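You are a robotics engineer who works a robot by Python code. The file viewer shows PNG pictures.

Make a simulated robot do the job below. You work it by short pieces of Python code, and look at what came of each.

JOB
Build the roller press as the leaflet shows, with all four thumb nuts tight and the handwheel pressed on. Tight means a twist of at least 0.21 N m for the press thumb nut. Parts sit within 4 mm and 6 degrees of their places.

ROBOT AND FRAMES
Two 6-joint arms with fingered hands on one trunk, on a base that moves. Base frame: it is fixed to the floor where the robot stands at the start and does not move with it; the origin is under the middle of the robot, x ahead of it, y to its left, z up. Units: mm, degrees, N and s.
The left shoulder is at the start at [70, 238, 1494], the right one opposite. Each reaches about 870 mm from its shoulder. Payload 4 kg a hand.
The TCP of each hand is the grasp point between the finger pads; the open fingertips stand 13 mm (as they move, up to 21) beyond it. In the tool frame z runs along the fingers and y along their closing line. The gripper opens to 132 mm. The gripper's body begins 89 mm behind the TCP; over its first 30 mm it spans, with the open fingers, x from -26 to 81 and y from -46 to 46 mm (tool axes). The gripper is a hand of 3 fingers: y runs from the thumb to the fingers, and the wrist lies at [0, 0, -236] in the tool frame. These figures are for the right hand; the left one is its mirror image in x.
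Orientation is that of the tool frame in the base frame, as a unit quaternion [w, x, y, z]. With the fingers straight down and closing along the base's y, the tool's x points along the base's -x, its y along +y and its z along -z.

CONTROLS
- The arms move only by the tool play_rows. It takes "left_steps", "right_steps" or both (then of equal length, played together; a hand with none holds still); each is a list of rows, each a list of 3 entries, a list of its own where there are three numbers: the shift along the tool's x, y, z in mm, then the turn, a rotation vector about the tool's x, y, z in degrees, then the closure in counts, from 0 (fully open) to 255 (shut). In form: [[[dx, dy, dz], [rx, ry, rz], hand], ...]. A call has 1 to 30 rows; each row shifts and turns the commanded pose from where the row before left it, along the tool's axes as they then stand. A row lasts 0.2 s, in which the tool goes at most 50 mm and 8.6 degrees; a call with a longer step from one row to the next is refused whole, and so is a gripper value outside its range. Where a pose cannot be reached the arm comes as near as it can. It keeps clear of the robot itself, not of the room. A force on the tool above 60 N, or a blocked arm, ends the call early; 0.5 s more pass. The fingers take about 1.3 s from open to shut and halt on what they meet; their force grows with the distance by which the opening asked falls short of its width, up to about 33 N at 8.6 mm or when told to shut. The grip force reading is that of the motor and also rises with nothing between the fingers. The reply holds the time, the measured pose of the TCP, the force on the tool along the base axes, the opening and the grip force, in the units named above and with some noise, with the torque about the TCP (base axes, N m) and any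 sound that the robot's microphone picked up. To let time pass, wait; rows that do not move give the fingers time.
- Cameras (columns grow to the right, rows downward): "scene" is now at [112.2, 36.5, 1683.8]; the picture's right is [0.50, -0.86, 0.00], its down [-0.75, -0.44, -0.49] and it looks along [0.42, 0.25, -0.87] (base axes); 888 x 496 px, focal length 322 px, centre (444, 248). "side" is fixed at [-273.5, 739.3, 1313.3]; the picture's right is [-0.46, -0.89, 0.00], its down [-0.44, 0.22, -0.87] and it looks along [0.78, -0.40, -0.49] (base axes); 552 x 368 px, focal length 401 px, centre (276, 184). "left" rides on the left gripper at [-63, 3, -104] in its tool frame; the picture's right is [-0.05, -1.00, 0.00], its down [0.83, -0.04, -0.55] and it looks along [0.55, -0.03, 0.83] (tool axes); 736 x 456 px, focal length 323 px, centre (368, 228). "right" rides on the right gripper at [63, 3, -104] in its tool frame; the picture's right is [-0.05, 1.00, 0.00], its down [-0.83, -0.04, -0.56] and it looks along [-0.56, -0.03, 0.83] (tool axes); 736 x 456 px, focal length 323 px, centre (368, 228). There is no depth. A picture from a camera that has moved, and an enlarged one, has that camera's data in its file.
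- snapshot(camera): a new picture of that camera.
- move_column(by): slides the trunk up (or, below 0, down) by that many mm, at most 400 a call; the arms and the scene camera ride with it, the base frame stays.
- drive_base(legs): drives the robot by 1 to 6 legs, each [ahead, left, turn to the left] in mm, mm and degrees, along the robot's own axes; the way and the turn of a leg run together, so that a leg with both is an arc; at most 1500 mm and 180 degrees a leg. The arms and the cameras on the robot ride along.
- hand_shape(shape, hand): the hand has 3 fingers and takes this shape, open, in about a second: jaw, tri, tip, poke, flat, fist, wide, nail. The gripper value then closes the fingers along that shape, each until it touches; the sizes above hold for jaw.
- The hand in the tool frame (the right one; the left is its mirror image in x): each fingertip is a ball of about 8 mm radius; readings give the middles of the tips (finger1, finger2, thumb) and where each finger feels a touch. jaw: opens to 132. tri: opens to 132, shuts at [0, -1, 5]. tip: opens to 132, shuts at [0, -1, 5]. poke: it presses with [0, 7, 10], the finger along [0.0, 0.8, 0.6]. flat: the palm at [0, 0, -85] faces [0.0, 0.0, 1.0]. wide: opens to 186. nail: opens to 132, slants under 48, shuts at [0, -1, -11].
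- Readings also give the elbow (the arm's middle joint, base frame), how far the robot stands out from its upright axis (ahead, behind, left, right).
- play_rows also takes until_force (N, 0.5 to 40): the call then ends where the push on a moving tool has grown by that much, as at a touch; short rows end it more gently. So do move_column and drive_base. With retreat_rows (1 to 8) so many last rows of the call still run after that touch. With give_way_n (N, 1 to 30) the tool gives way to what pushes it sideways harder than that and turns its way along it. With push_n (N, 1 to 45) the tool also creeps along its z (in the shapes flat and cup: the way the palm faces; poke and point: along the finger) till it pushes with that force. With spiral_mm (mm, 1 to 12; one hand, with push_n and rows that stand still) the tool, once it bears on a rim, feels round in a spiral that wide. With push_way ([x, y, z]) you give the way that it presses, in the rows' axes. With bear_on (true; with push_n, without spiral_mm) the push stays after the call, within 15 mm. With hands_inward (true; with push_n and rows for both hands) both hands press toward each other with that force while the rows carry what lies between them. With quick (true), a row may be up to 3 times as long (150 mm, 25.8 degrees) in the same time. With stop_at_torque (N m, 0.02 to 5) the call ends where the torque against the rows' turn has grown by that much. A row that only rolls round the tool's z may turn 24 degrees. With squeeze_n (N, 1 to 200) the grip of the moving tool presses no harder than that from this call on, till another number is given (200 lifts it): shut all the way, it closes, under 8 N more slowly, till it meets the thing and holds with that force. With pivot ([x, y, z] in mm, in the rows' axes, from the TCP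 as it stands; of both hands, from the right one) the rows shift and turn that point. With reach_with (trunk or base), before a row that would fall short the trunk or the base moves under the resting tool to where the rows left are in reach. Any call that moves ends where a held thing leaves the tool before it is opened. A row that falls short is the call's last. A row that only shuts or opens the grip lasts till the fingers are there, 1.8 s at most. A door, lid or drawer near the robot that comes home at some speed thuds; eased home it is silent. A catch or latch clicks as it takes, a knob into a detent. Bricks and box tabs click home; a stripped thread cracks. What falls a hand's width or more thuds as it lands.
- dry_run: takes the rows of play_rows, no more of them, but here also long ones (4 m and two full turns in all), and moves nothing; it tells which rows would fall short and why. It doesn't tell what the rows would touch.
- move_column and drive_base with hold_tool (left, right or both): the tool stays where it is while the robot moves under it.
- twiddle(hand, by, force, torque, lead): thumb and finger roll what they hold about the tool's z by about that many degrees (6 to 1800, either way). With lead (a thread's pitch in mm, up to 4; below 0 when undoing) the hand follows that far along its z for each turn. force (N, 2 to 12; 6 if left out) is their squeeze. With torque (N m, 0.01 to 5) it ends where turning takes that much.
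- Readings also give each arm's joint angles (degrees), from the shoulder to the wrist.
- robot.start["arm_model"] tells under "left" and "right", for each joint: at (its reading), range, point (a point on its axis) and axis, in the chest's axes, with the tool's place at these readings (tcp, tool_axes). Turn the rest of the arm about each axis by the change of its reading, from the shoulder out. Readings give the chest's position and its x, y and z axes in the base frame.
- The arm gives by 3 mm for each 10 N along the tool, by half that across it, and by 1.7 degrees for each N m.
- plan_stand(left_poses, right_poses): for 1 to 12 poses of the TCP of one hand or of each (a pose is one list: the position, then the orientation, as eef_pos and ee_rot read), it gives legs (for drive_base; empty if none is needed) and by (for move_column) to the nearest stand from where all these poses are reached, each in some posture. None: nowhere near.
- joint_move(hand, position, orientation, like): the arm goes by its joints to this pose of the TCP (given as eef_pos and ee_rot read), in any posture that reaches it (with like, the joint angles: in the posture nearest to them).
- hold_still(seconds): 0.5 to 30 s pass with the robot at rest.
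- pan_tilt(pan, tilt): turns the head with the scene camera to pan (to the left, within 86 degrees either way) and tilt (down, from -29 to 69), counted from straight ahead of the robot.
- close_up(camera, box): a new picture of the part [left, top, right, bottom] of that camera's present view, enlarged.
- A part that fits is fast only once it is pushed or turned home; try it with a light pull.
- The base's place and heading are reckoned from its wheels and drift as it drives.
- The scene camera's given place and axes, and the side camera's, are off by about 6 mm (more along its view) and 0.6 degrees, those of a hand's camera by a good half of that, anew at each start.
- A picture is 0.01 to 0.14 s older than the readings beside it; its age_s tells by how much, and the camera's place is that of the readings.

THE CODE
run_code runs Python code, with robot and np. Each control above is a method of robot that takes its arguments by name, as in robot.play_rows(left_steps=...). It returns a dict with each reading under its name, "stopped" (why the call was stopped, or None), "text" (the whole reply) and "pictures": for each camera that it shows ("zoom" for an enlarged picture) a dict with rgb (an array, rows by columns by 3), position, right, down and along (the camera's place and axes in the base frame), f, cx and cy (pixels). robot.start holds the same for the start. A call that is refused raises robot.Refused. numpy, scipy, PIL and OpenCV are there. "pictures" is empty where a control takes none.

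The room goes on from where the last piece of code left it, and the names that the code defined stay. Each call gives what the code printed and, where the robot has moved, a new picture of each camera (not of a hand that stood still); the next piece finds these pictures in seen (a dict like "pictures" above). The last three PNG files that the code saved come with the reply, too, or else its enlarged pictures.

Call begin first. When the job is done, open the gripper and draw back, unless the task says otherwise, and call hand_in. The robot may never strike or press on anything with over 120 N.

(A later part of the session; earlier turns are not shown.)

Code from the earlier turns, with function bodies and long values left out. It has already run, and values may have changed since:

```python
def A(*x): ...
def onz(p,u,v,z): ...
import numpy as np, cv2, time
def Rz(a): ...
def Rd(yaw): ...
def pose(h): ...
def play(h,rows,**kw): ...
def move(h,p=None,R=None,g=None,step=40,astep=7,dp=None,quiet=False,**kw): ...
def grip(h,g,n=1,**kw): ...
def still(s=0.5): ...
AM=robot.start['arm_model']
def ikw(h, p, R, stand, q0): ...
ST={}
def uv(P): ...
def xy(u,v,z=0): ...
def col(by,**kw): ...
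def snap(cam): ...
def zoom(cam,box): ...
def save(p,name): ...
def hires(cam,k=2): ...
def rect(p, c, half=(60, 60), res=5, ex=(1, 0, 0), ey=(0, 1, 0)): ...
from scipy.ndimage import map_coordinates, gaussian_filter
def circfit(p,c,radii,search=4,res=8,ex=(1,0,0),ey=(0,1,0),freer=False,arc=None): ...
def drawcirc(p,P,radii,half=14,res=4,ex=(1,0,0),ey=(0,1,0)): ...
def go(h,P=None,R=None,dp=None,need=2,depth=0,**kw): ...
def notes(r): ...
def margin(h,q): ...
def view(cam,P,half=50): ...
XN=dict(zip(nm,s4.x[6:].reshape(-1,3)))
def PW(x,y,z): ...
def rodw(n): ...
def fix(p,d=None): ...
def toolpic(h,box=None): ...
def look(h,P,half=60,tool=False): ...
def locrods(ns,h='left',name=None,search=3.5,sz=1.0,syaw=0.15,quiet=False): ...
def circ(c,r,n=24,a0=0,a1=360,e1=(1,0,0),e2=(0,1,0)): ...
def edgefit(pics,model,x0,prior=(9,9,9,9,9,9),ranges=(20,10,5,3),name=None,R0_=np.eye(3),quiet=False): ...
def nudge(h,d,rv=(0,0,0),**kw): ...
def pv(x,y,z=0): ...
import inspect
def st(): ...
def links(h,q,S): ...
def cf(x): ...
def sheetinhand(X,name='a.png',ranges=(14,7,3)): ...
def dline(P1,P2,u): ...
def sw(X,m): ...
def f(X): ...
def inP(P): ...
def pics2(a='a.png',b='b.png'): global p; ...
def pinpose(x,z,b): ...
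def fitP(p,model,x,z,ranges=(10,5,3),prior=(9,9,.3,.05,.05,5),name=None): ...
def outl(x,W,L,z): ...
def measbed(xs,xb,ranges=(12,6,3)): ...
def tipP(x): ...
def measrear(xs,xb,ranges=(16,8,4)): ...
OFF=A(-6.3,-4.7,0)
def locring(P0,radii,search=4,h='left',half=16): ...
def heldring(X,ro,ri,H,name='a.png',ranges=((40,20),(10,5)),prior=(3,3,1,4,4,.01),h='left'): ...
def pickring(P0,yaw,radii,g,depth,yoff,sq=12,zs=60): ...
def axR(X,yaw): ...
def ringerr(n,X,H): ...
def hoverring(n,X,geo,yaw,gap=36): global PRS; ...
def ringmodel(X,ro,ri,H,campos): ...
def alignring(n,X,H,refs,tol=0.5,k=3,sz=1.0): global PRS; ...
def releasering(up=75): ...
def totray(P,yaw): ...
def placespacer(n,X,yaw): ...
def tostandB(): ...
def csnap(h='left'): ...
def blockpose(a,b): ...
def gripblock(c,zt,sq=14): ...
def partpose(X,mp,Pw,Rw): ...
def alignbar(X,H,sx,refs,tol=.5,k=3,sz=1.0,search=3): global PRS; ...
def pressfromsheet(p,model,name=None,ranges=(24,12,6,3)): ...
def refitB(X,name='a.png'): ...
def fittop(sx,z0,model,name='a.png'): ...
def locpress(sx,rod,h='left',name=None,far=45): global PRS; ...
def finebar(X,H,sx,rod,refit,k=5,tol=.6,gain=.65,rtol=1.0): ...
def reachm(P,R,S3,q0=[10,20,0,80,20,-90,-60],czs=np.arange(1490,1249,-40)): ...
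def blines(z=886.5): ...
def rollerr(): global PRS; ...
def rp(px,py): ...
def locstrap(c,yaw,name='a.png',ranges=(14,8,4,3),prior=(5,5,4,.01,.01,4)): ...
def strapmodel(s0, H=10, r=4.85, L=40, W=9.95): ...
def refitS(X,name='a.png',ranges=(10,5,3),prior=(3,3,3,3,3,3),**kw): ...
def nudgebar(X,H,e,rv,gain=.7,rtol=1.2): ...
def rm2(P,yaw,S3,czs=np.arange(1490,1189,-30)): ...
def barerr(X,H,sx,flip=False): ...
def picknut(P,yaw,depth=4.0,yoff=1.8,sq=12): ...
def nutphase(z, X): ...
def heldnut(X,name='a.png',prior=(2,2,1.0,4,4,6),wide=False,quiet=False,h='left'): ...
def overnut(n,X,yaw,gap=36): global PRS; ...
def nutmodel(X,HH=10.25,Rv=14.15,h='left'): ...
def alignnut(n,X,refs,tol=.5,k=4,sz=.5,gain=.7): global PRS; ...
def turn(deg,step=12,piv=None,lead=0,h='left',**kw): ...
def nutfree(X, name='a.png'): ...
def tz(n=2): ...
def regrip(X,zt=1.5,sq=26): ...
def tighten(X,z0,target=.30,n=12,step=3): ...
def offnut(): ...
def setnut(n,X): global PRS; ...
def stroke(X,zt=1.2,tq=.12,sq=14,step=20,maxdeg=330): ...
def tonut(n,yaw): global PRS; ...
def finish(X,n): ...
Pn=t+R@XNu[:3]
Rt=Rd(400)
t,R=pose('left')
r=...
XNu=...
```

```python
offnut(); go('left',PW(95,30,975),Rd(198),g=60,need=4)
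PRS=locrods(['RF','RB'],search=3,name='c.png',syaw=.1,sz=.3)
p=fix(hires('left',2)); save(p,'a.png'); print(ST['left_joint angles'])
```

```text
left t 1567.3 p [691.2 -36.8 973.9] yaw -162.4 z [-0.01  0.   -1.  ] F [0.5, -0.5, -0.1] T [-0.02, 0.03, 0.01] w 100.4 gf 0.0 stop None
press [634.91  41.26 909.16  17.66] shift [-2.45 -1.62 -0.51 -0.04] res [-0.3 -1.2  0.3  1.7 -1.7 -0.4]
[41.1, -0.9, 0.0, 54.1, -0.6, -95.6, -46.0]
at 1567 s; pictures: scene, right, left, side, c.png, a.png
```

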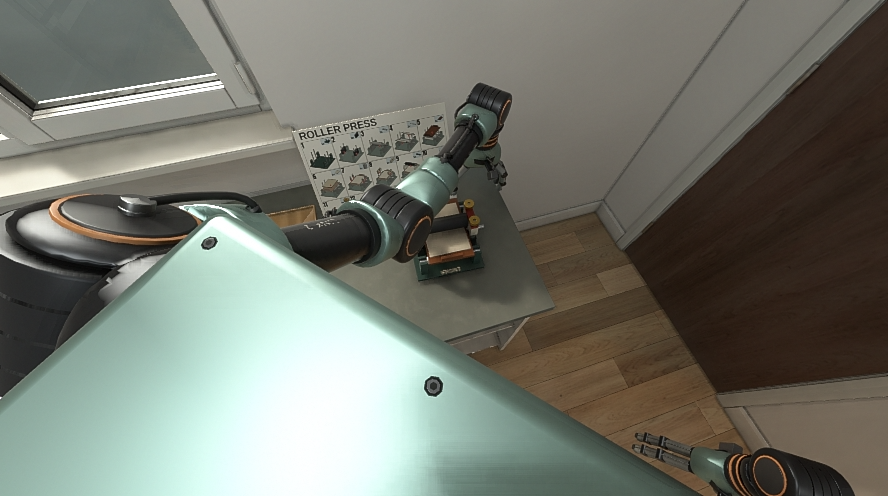

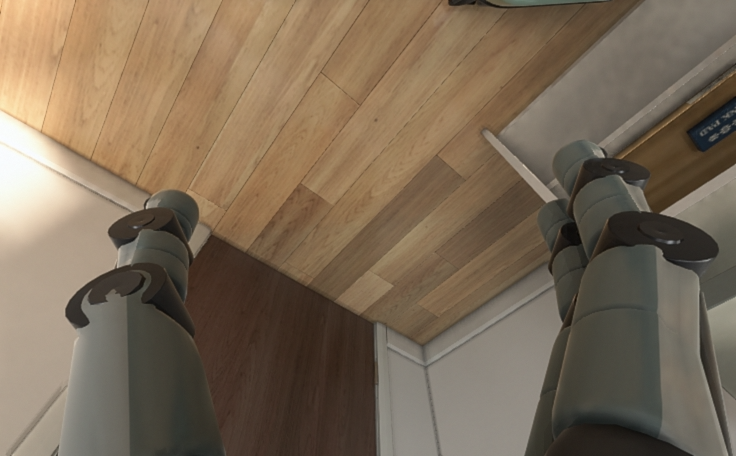

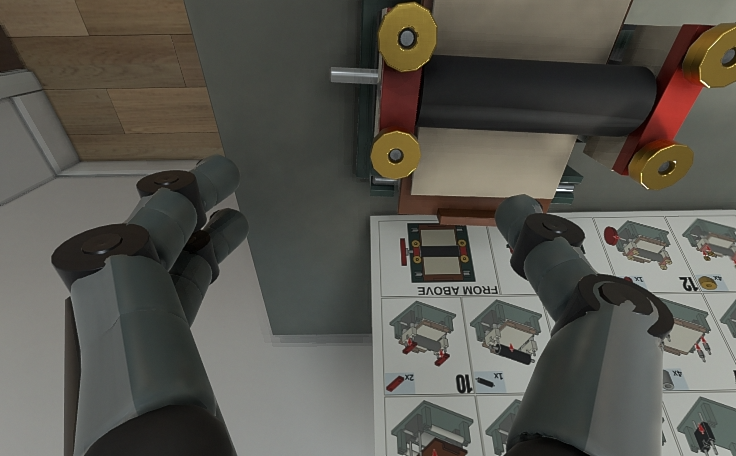

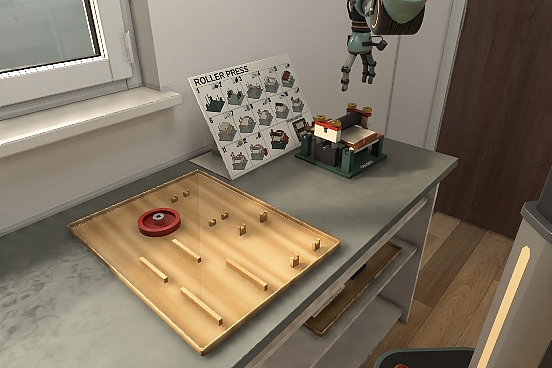

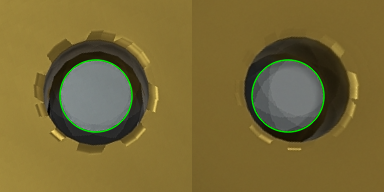

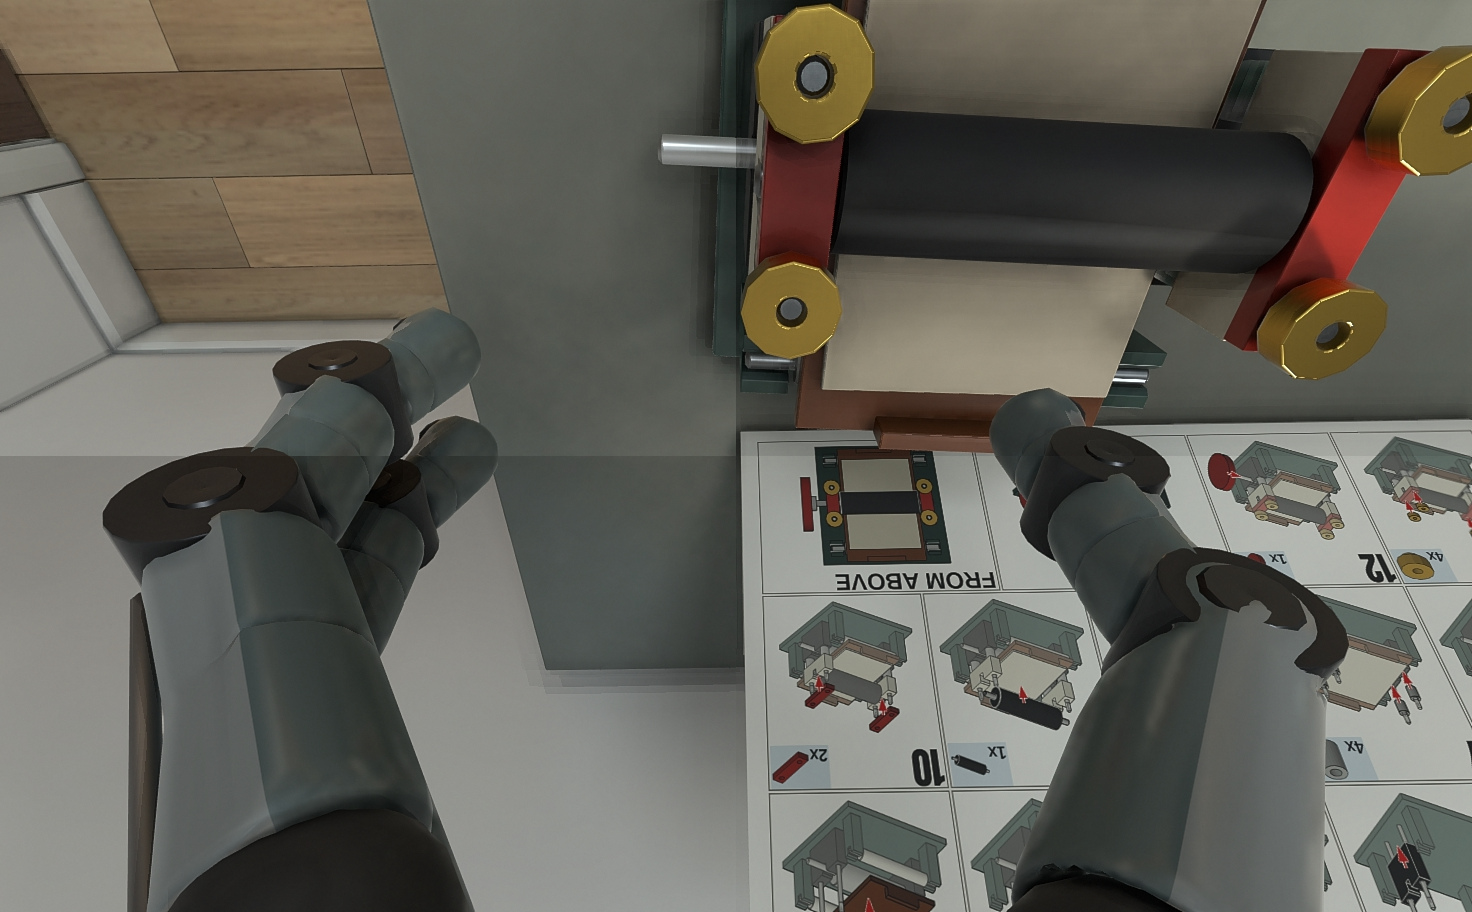

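```python
z=zoom('left',[375,215,498,291]); im=z['rgb'][::-1,::-1]; im=cv2.resize(im,None,fx=2,fy=2,interpolation=cv2.INTER_CUBIC); save(im,'a.png')
z2=look('left',PW(105,0,820),25); save(rect(z2,PW(105,0,820),(25,15),24,ex=pv(1,0,0),ey=pv(0,1,0)),'b.png')
z3=zoom('left',[590,205,713,281]); save(cv2.resize(z3['rgb'][::-1,::-1],None,fx=1.5,fy=1.5,interpolation=cv2.INTER_CUBIC),'c.png')
```

```text
at 1567 s; pictures: a.png, b.png, c.png
```

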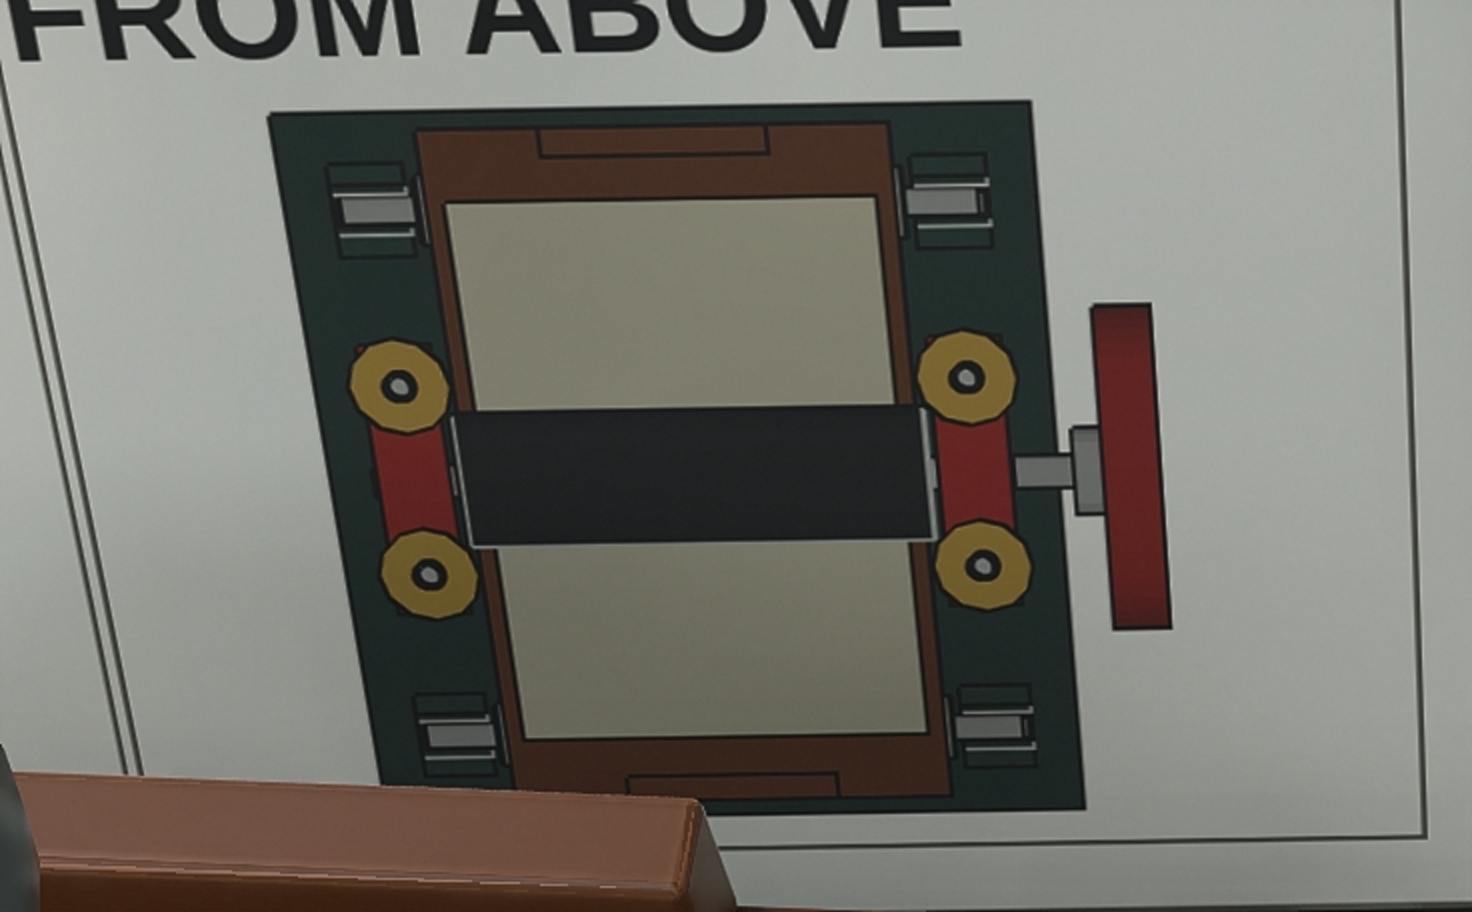

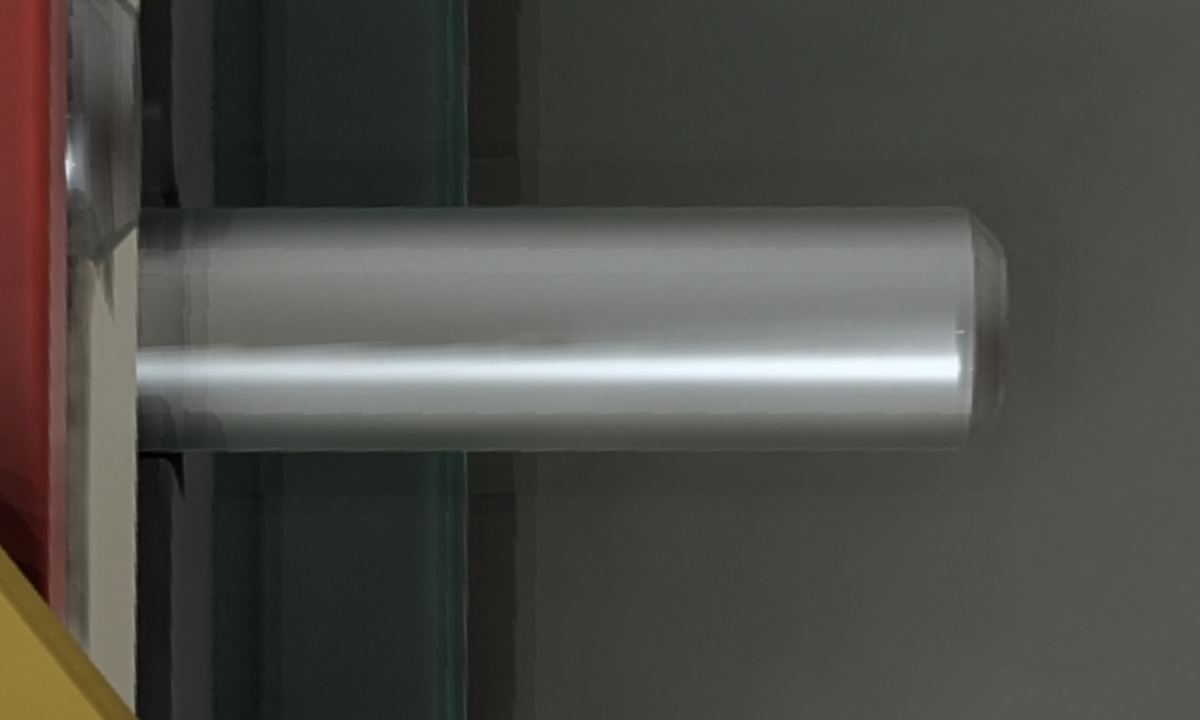

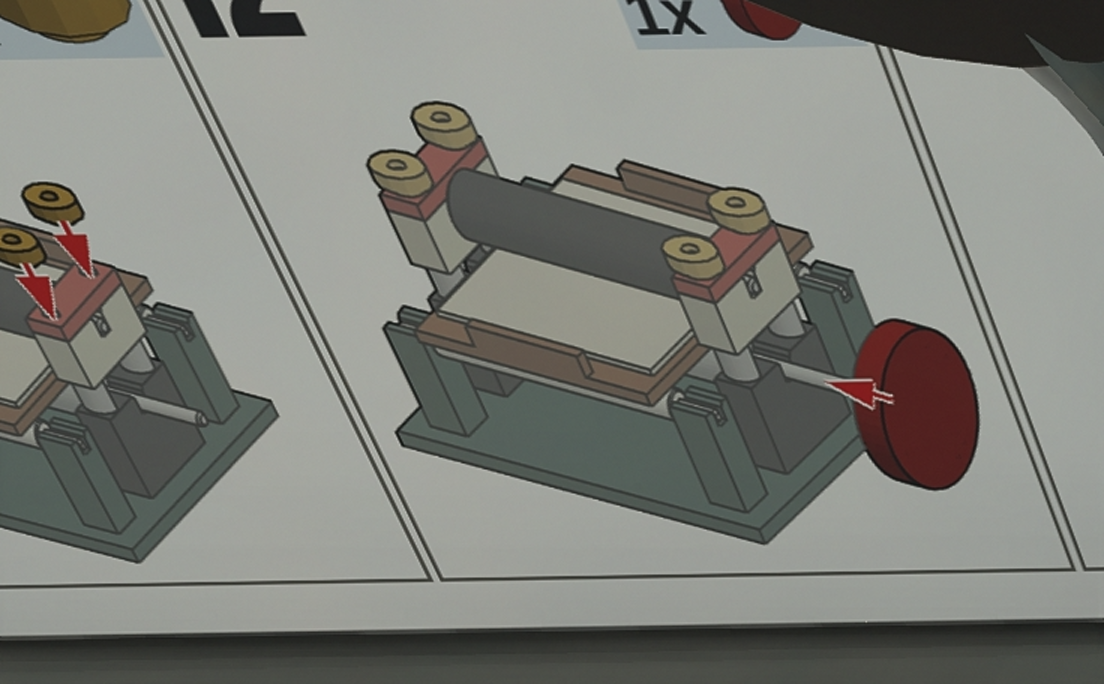

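```python
S=snap('scene')
for nm,px in dict(corner=(598,203),door1=(619,250),door2=(712,393),wallbase=(520,222)).items(): print(nm,uv(onz(S,*px,0)).round())
for nm,px in dict(tfr=(553,307),tbr=(470,130)).items(): print(nm,uv(onz(S,*px,760)).round())
print('press',uv(PW(0,0,820)).round(), 'base',uv(A(*ST['robot x, y, heading'][:2],0)).round(),ST['stands out'])
print(ST['right_joint angles'],AM['right']['range'],AM['right']['at']); print(AM['right']['point']); print(AM['right']['axis']); print(AM['left']['axis'])
import inspect; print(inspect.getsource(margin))
```

```text
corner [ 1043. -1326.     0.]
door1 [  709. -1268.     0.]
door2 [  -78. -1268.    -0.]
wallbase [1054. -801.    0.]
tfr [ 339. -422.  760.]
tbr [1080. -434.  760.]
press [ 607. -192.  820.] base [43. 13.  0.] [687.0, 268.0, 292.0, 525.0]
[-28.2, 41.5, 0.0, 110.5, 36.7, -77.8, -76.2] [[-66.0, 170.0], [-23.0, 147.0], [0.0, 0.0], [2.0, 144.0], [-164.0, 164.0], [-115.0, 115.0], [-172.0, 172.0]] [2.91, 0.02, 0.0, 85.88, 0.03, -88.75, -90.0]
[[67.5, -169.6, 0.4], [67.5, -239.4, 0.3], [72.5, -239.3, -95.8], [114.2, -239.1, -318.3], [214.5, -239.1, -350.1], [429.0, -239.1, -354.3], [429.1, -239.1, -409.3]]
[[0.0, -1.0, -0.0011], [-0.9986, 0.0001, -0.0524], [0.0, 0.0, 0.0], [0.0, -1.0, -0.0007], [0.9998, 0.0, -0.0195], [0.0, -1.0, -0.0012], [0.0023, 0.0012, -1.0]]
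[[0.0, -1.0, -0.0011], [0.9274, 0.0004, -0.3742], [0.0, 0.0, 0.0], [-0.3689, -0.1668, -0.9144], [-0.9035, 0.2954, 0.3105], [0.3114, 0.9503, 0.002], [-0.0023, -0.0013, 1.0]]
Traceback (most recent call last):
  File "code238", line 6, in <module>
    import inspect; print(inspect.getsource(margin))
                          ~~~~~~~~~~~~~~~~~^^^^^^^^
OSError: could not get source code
at 1567 s; pictures: none, as the robot has not moved
```

```python
def Rax(zdir,roll=0,h='right'):
    # tool z along zdir (level), camera up
    z=np.array(zdir,float); z/=np.linalg.norm(z); x=A(0,0,1)*(1 if h=='right' else -1); x=x-z*(x@z); x/=np.linalg.norm(x)
    return np.c_[x,np.cross(z,x),z]@Rz(roll)
def iks(h,P,R,S,seeds=None):
    out=[]
    for q0 in seeds or [[0,30,0,90,a,b,c] for a in(-90,0,90) for b in(-80,80) for c in(-90,0,90)]:
        q,e=ikw(h,P,R,S,q0)
        if e<1 and not any(np.abs(q-o).max()<2 for o in out): out.append(q)
    return sorted(out,key=lambda q:-margin(h,q))
def stnd(u,v,hd,cz): p=xy(u,v); return (p[0],p[1],hd,cz)
Rp=Rax(pv(-1,0,0))
for v_,hd in((-230,21),(-300,21),(-360,21),(-300,10)):
  for cz in(1130,1200,1270):
    S=stnd(45,v_,hd,cz)
    a=iks('right',PW(125,0,820),Rp,S); b=iks('right',PW(190,0,820),Rp,S)
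    l=iks('left',PW(-77,0,890),Rd(198),S,[[10,20,0,80,0,-90,-90]]); l2=iks('left',PW(100,-20,960),Rd(198),S,[[10,20,0,80,0,-90,-90]])
    print(v_,hd,cz,'R',[(q.round(0).tolist(),round(margin('right',q))) for q in a[:2]],[round(margin('right',q)) for q in b[:1]],'L',[(round(margin('left',q))) for q in l],[(round(margin('left',q))) for q in l2])
```

```text
-230 21 1130 R [([25.0, 10.0, 0.0, 64.0, 99.0, -91.0, -1.0], 19)] [20] L [] []
-230 21 1200 R [([29.0, 8.0, 0.0, 44.0, 97.0, -93.0, -16.0], 17), ([29.0, 8.0, 0.0, 44.0, -83.0, 93.0, 164.0], 8)] [17] L [] []
-230 21 1270 R [] [] L [-6] []
-300 21 1130 R [([24.0, 1.0, 0.0, 66.0, 91.0, -87.0, 0.0], 10)] [18] L [] []
-300 21 1200 R [([28.0, 1.0, 0.0, 47.0, 92.0, -88.0, -15.0], 10), ([28.0, 1.0, 0.0, 47.0, -88.0, 88.0, 165.0], 7)] [17] L [] []
-300 21 1270 R [] [] L [0] []
-360 21 1130 R [([24.0, -6.0, 0.0, 66.0, 85.0, -84.0, -0.0], 3)] [11] L [] []
-360 21 1200 R [([28.0, -5.0, 0.0, 46.0, 87.0, -83.0, -16.0], 4), ([28.0, -5.0, 0.0, 46.0, -93.0, 83.0, 164.0], 4)] [11] L [] []
-360 21 1270 R [] [] L [] []
-300 10 1130 R [([34.0, -10.0, 0.0, 48.0, 81.0, -91.0, -7.0], 0)] [7] L [] []
-300 10 1200 R [] [] L [] []
-300 10 1270 R [] [] L [] []
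at 1567 s; pictures: none, as the robot has not moved
```

```python
def shaftobs():
    global PRS
    z=look('left',PW(105,0,820),25); im=rect(z,PW(105,0,820),(25,15),24,ex=pv(1,0,0),ey=pv(0,1,0)); g=gaussian_filter(im[:,620:920].astype(float).mean((1,2)),1.5); d=np.abs(np.diff(g))
    return z,im,inP(z['position'])
zA,imA,cA=shaftobs(); PA=PRS.copy()
go('left',PW(112,-25,965),Rd(198),quiet=True); PRS=locrods(['RF'],search=3,syaw=.02,sz=.05)
P_,imr=locring(rodw('RF')+A(0,0,2.8),[4.35,13.5],3); P2_,imr2=locring(rodw('RB')+A(0,0,2.8),[4.35,13.5],3); print(inP(P_),inP(P2_))
PRS[:2]+=((P_+P2_)/2-PW(77,0,912))[:2]
zB,imB,cB=shaftobs(); print(cA,cB)
save(np.vstack([imA,imB]),'b.png')
```

```text
press [635.72  41.45 909.16  17.66] shift [0.8 0.2 0.  0. ] res [0. 0. 0. 0.]
[ 77.1  -28.16 912.  ] [ 77.03  27.47 912.  ]
[  96.27  -34.96 1081.33] [ 117.88  -90.91 1073.11]
at 1568 s; pictures: scene, left, side, b.png
```

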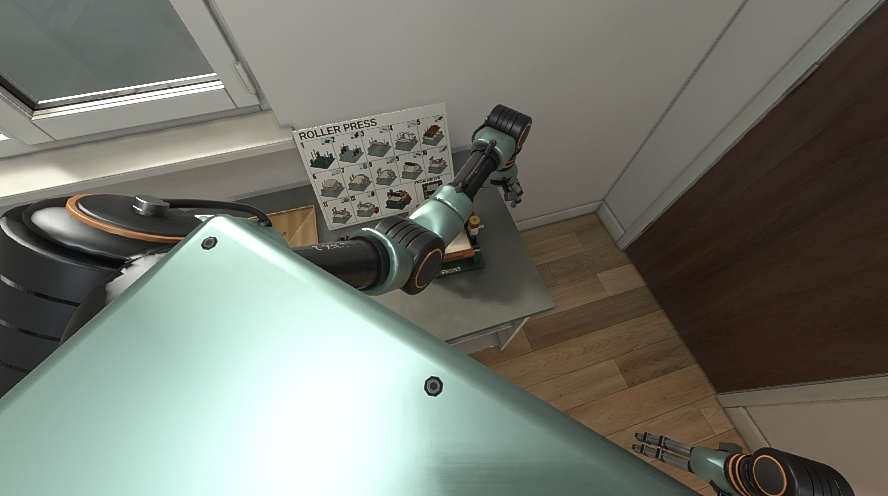

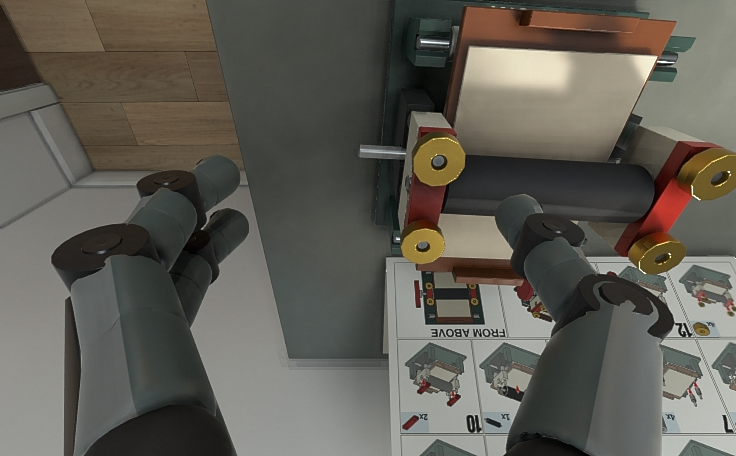

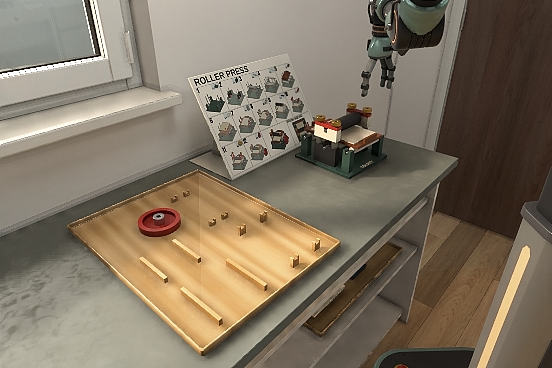

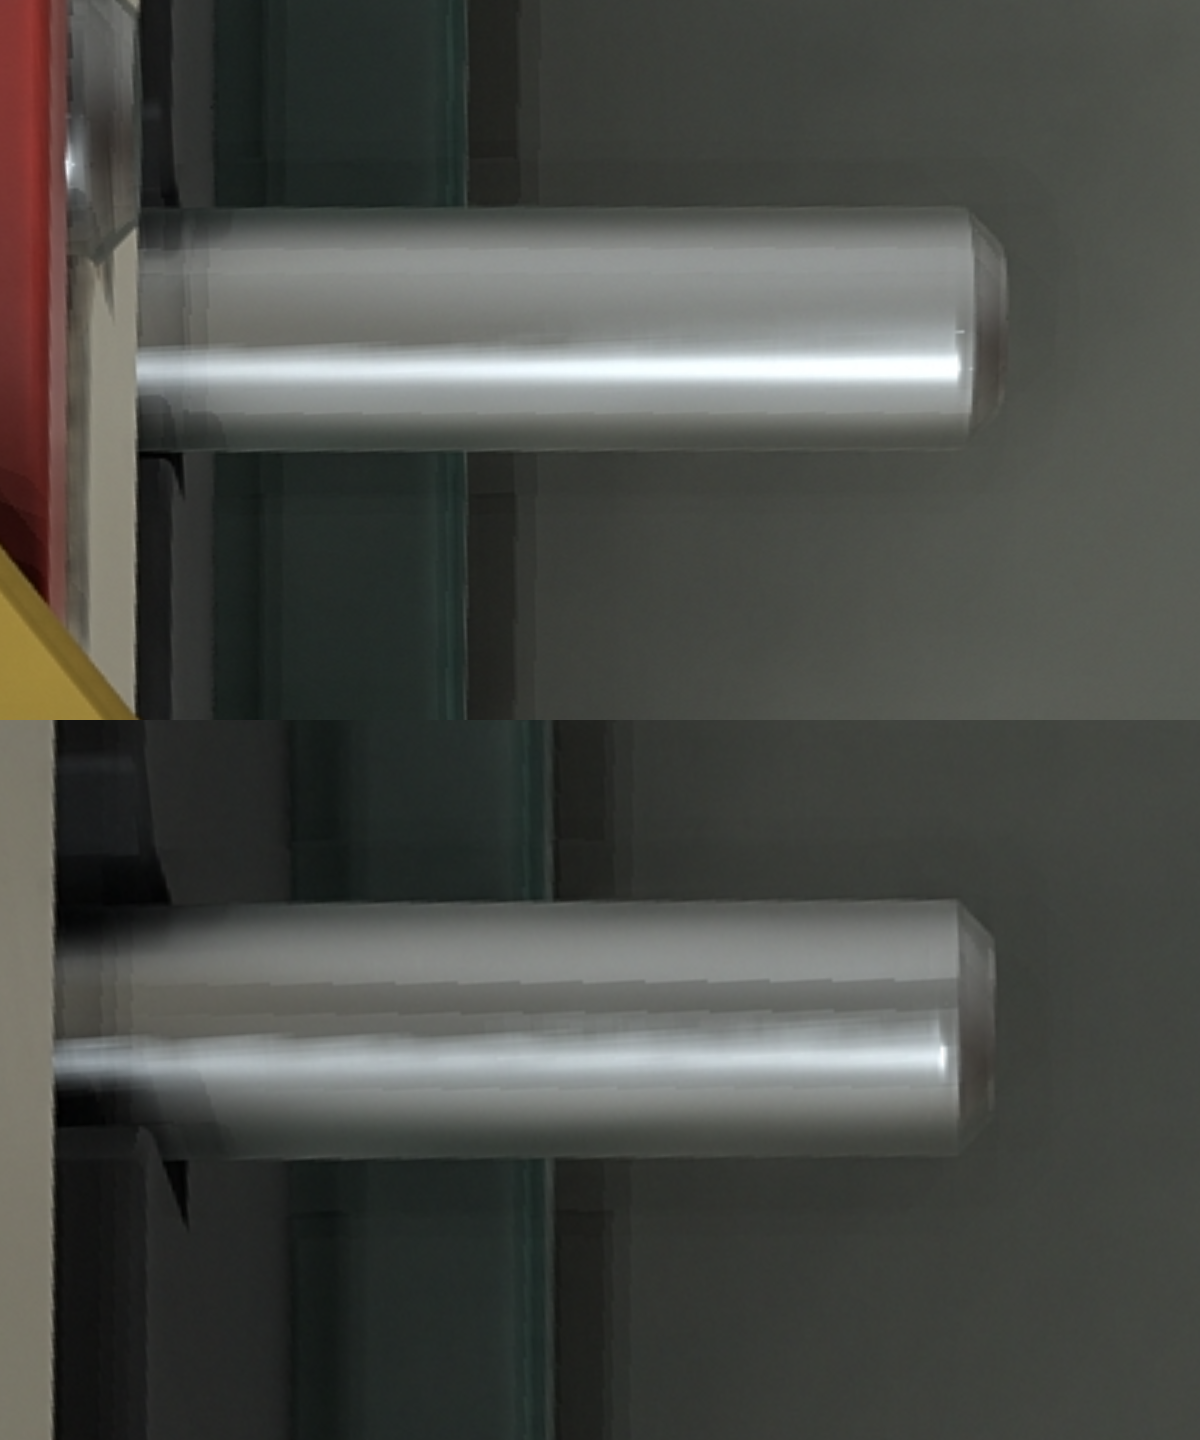

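```python
go('left',PW(-200,0,962),Rd(200),g=35,quiet=True)
W0=XN['hub']+OFF
go('left',[520,480,880],Rd(200),quiet=True)
go('left',W0+A(0,0,62),Rd(200),need=8); print(ST['chest position'],ST['left_joint angles']); st()
W0,im=locring(W0,[5.3,12.5],5); print(W0)
p=fix(hires('left',2)); save(p,'a.png'); Wr=A(W0[0],W0[1],782.8)
P,rr,s_=circfit(p,Wr,[38,48],search=1.2,res=5,freer=True); print(P,rr)
save(np.hstack([drawcirc(p,P,rr,70,5),cv2.resize(im,(700,700))]),'b.png')
```

```text
trunk -> 1430 margin 8.6
left t 1575.3 p [525.8 628.9 853.2] yaw -159.7 z [ 0. -0. -1.] F [0.1, 1.3, -0.1] T [0.0, 0.04, 0.01] w 113.8 gf 0.0 stop None
[35.6, 28.5, 1429.7] [-9.8, 58.6, 0.0, 30.8, 82.3, -58.2, -103.8]
  t 1575.3 w 113.8 gf 0.0 z 853.2 F [0.1, 1.3, -0.1] tips [[-11.4, 64.8, 6.0], [12.4, 64.8, 5.2], [0.4, -66.7, 5.3]] touch None
[527.34 631.64 790.75]
[527.43 631.74 782.8 ] [37.74 48.04]
at 1575 s; pictures: scene, right, left, side, a.png, b.png
```

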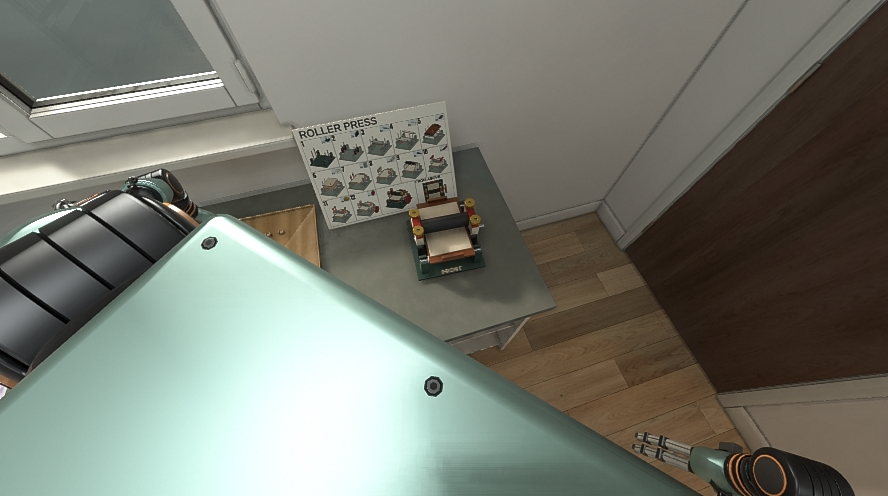

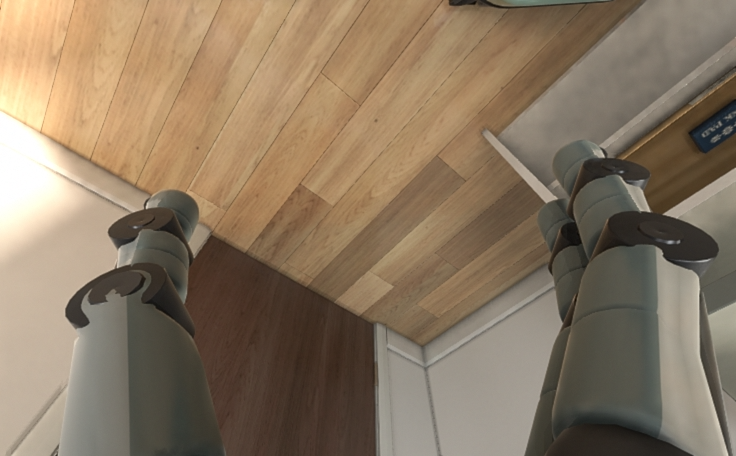

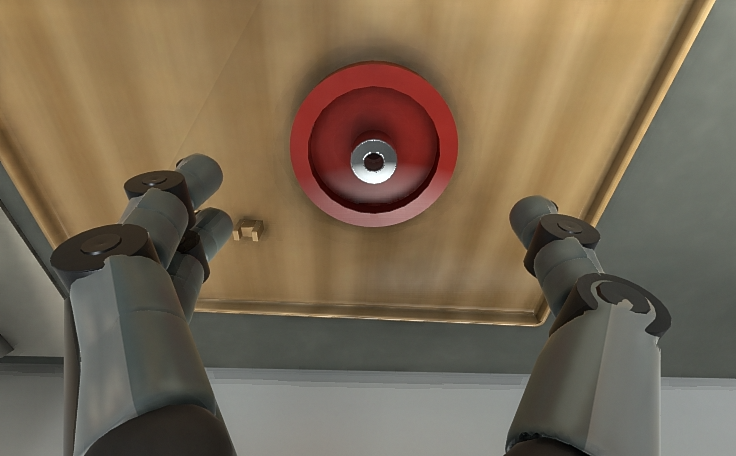

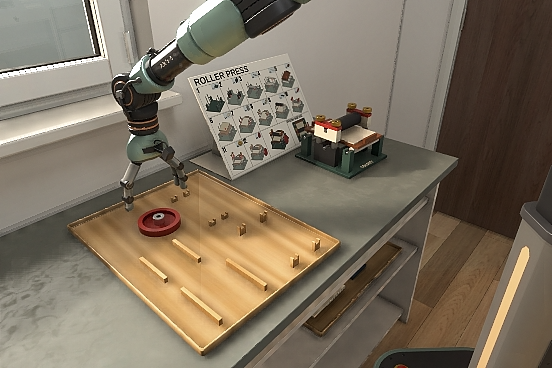

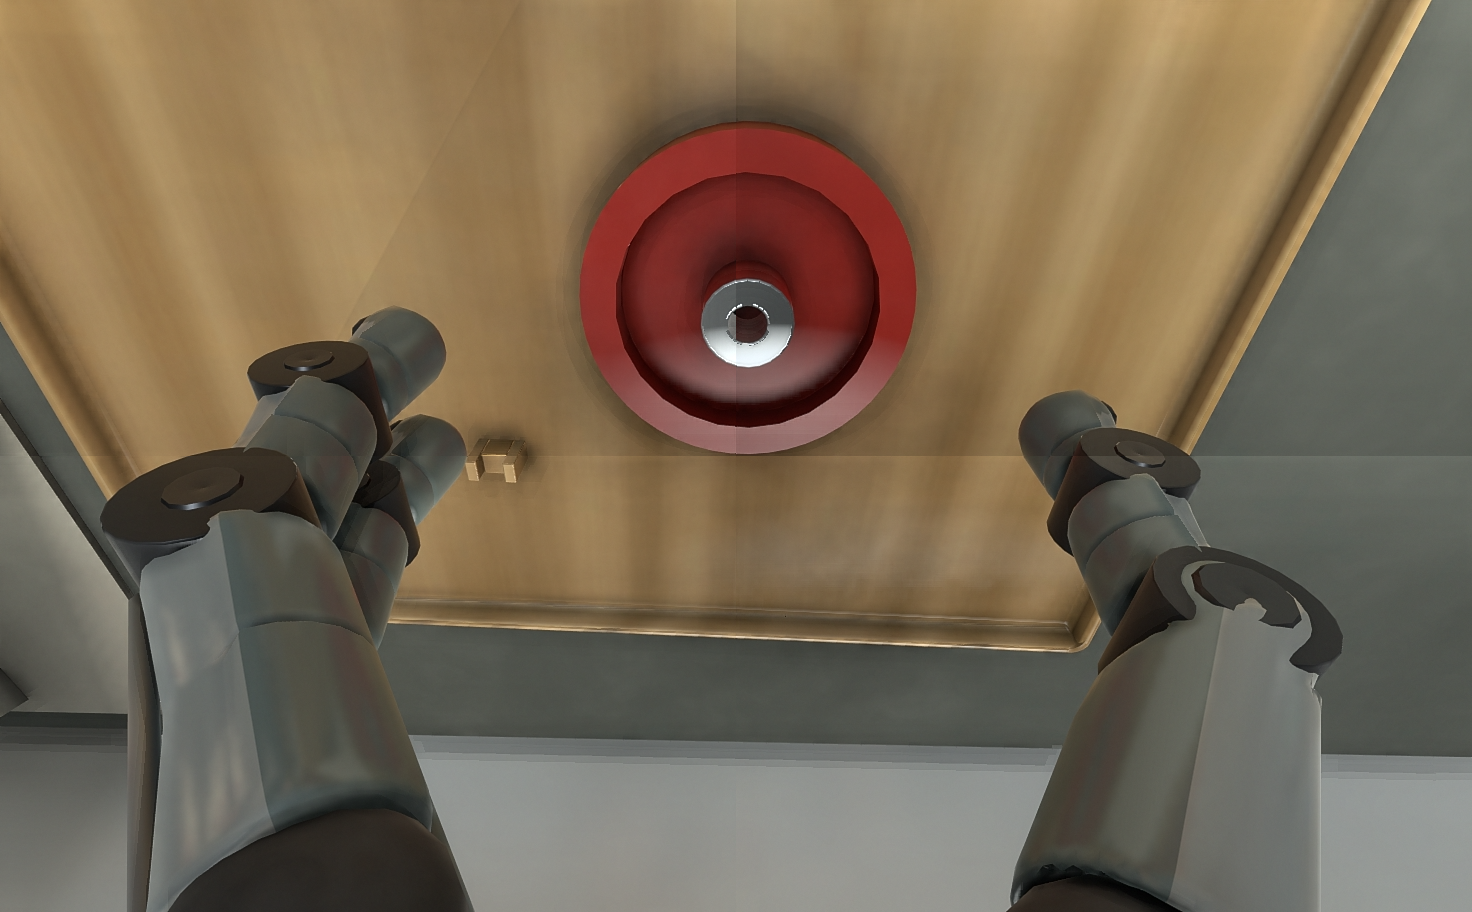

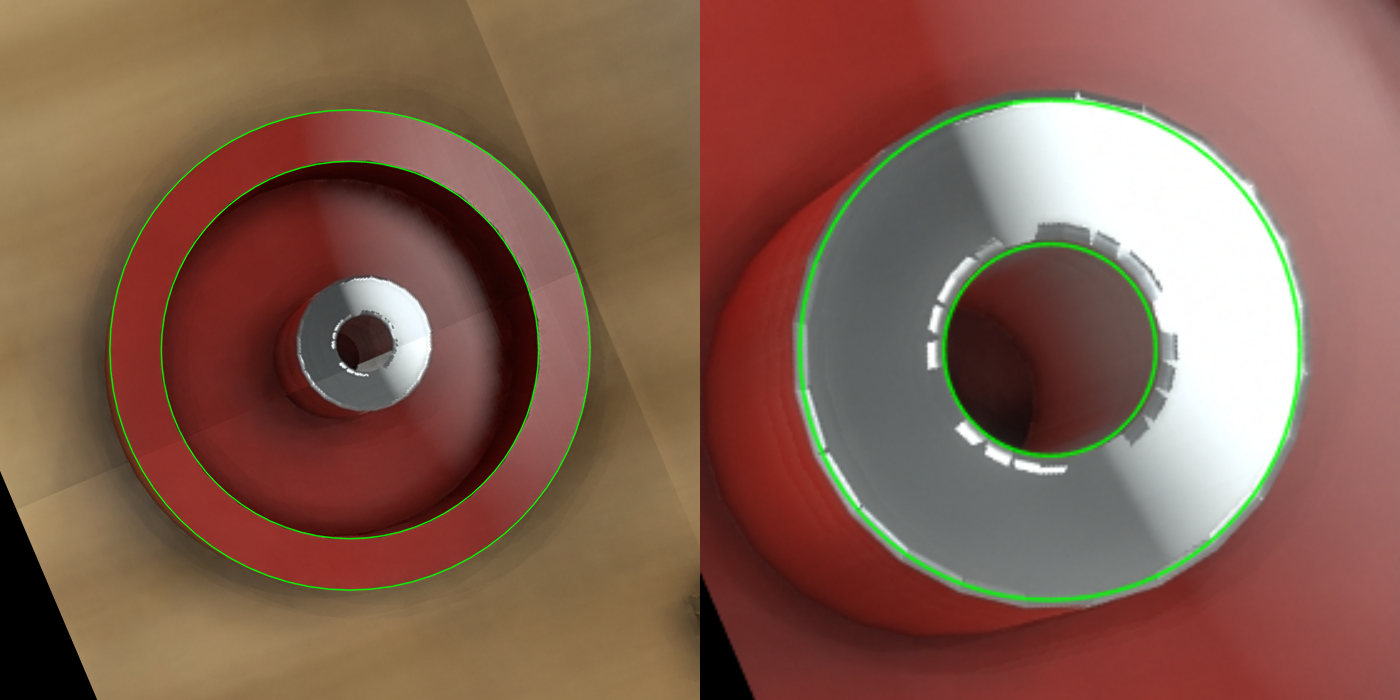

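```python
grip('left',42); col(812-pose('left')[0][2],until_force=4)
for i in range(3):
    W0,im=locring(W0,[5.3,12.5],3); t,Rr=pose('left'); e=W0-(t+Rr@A(0,0,0)); e[2]=0; print('err',e)
    if np.linalg.norm(e)<1.2 or i==2: break
    nudge('left',e*.8)
r=col(782.3-pose('left')[0][2],until_force=3); st()
r=play('left',[[[0,0,0],[0,0,0],255]]*2,squeeze_n=18); notes(r); still(.5); st()
def wheelmodelL():
    # origin: hub face centre, z toward the flat face
    return [circ((0,0,0.3),5.3,20),circ((0,0,0.3),12.7,30),circ((0,0,8),37.8,30,-70,70),circ((0,0,8),37.8,16,150,210),circ((0,0,8),48,24,-35,35),circ((0,0,8),48,20,150,210)]
WML=wheelmodelL()
def heldwheelL(X,name='a.png',prior=(3,3,2,3,3,.01),ranges=(10,5,3)):
    pics=[toolpic('left',b) for b in([184,60,552,288],[184,200,552,428])]
    return edgefit(pics,WML,X,prior=prior,ranges=ranges,name=name)
t,Rr=pose('left'); XW=np.r_[Rr.T@(W0-t),0,0,0]; print(XW); XW=heldwheelL(XW)
F0=A(*still(1)['left_wrist_force']); col(20); F1=A(*still(1.5)['left_wrist_force']); print(F0,F1); XW=heldwheelL(XW); st()
```

```text
left t 1576.0 p [525.9 629.3 853.5] yaw -159.7 z [ 0.  0. -1.] F [0.2, -0.5, -0.1] T [-0.03, 0.0, -0.01] w 109.1 gf 0.0 stop None
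err [1.21 1.21 0.  ]
err [0.08 0.83 0.  ]
  t 1582.3 w 108.6 gf 0.1 z 782.7 F [0.3, 0.2, -0.7] tips [[-12.3, 62.1, 5.0], [11.8, 63.2, 4.2], [0.6, -64.0, 3.7]] touch None
  t 1584.5 w 81.2 gf 17.8 z 782.5 F [0.5, 1.0, 0.3] tips [[-11.8, 46.5, 4.9], [11.9, 49.2, 4.7], [1.0, -53.7, 4.5]] touch [[-9.5, 41.7, 5.5], [8.9, 44.2, 4.9], [-2.3, -49.3, 2.8]]
[ 3.42 -0.93 -8.24  0.    0.    0.  ]
fit [ 2.33 -1.56 -5.21 -0.1   0.52 -0.  ] med res 0.36 189
[-0.1  0.3 -0.3] [ 0.5 -0.6 -1.7]
fit [ 0.51 -1.49 -7.38 -0.16 -0.71 -0.  ] med res 0.49 211
  t 1588.0 w 81.1 gf 18.4 z 803.4 F [0.5, -0.6, -1.7] tips [[-11.8, 46.5, 4.9], [11.9, 49.2, 4.7], [1.0, -53.7, 4.5]] touch [[-10.0, 42.2, 5.8], [9.0, 44.0, 5.2], [-2.3, -48.8, 3.1]]
at 1588 s; pictures: scene, right, left, side, a.png
```

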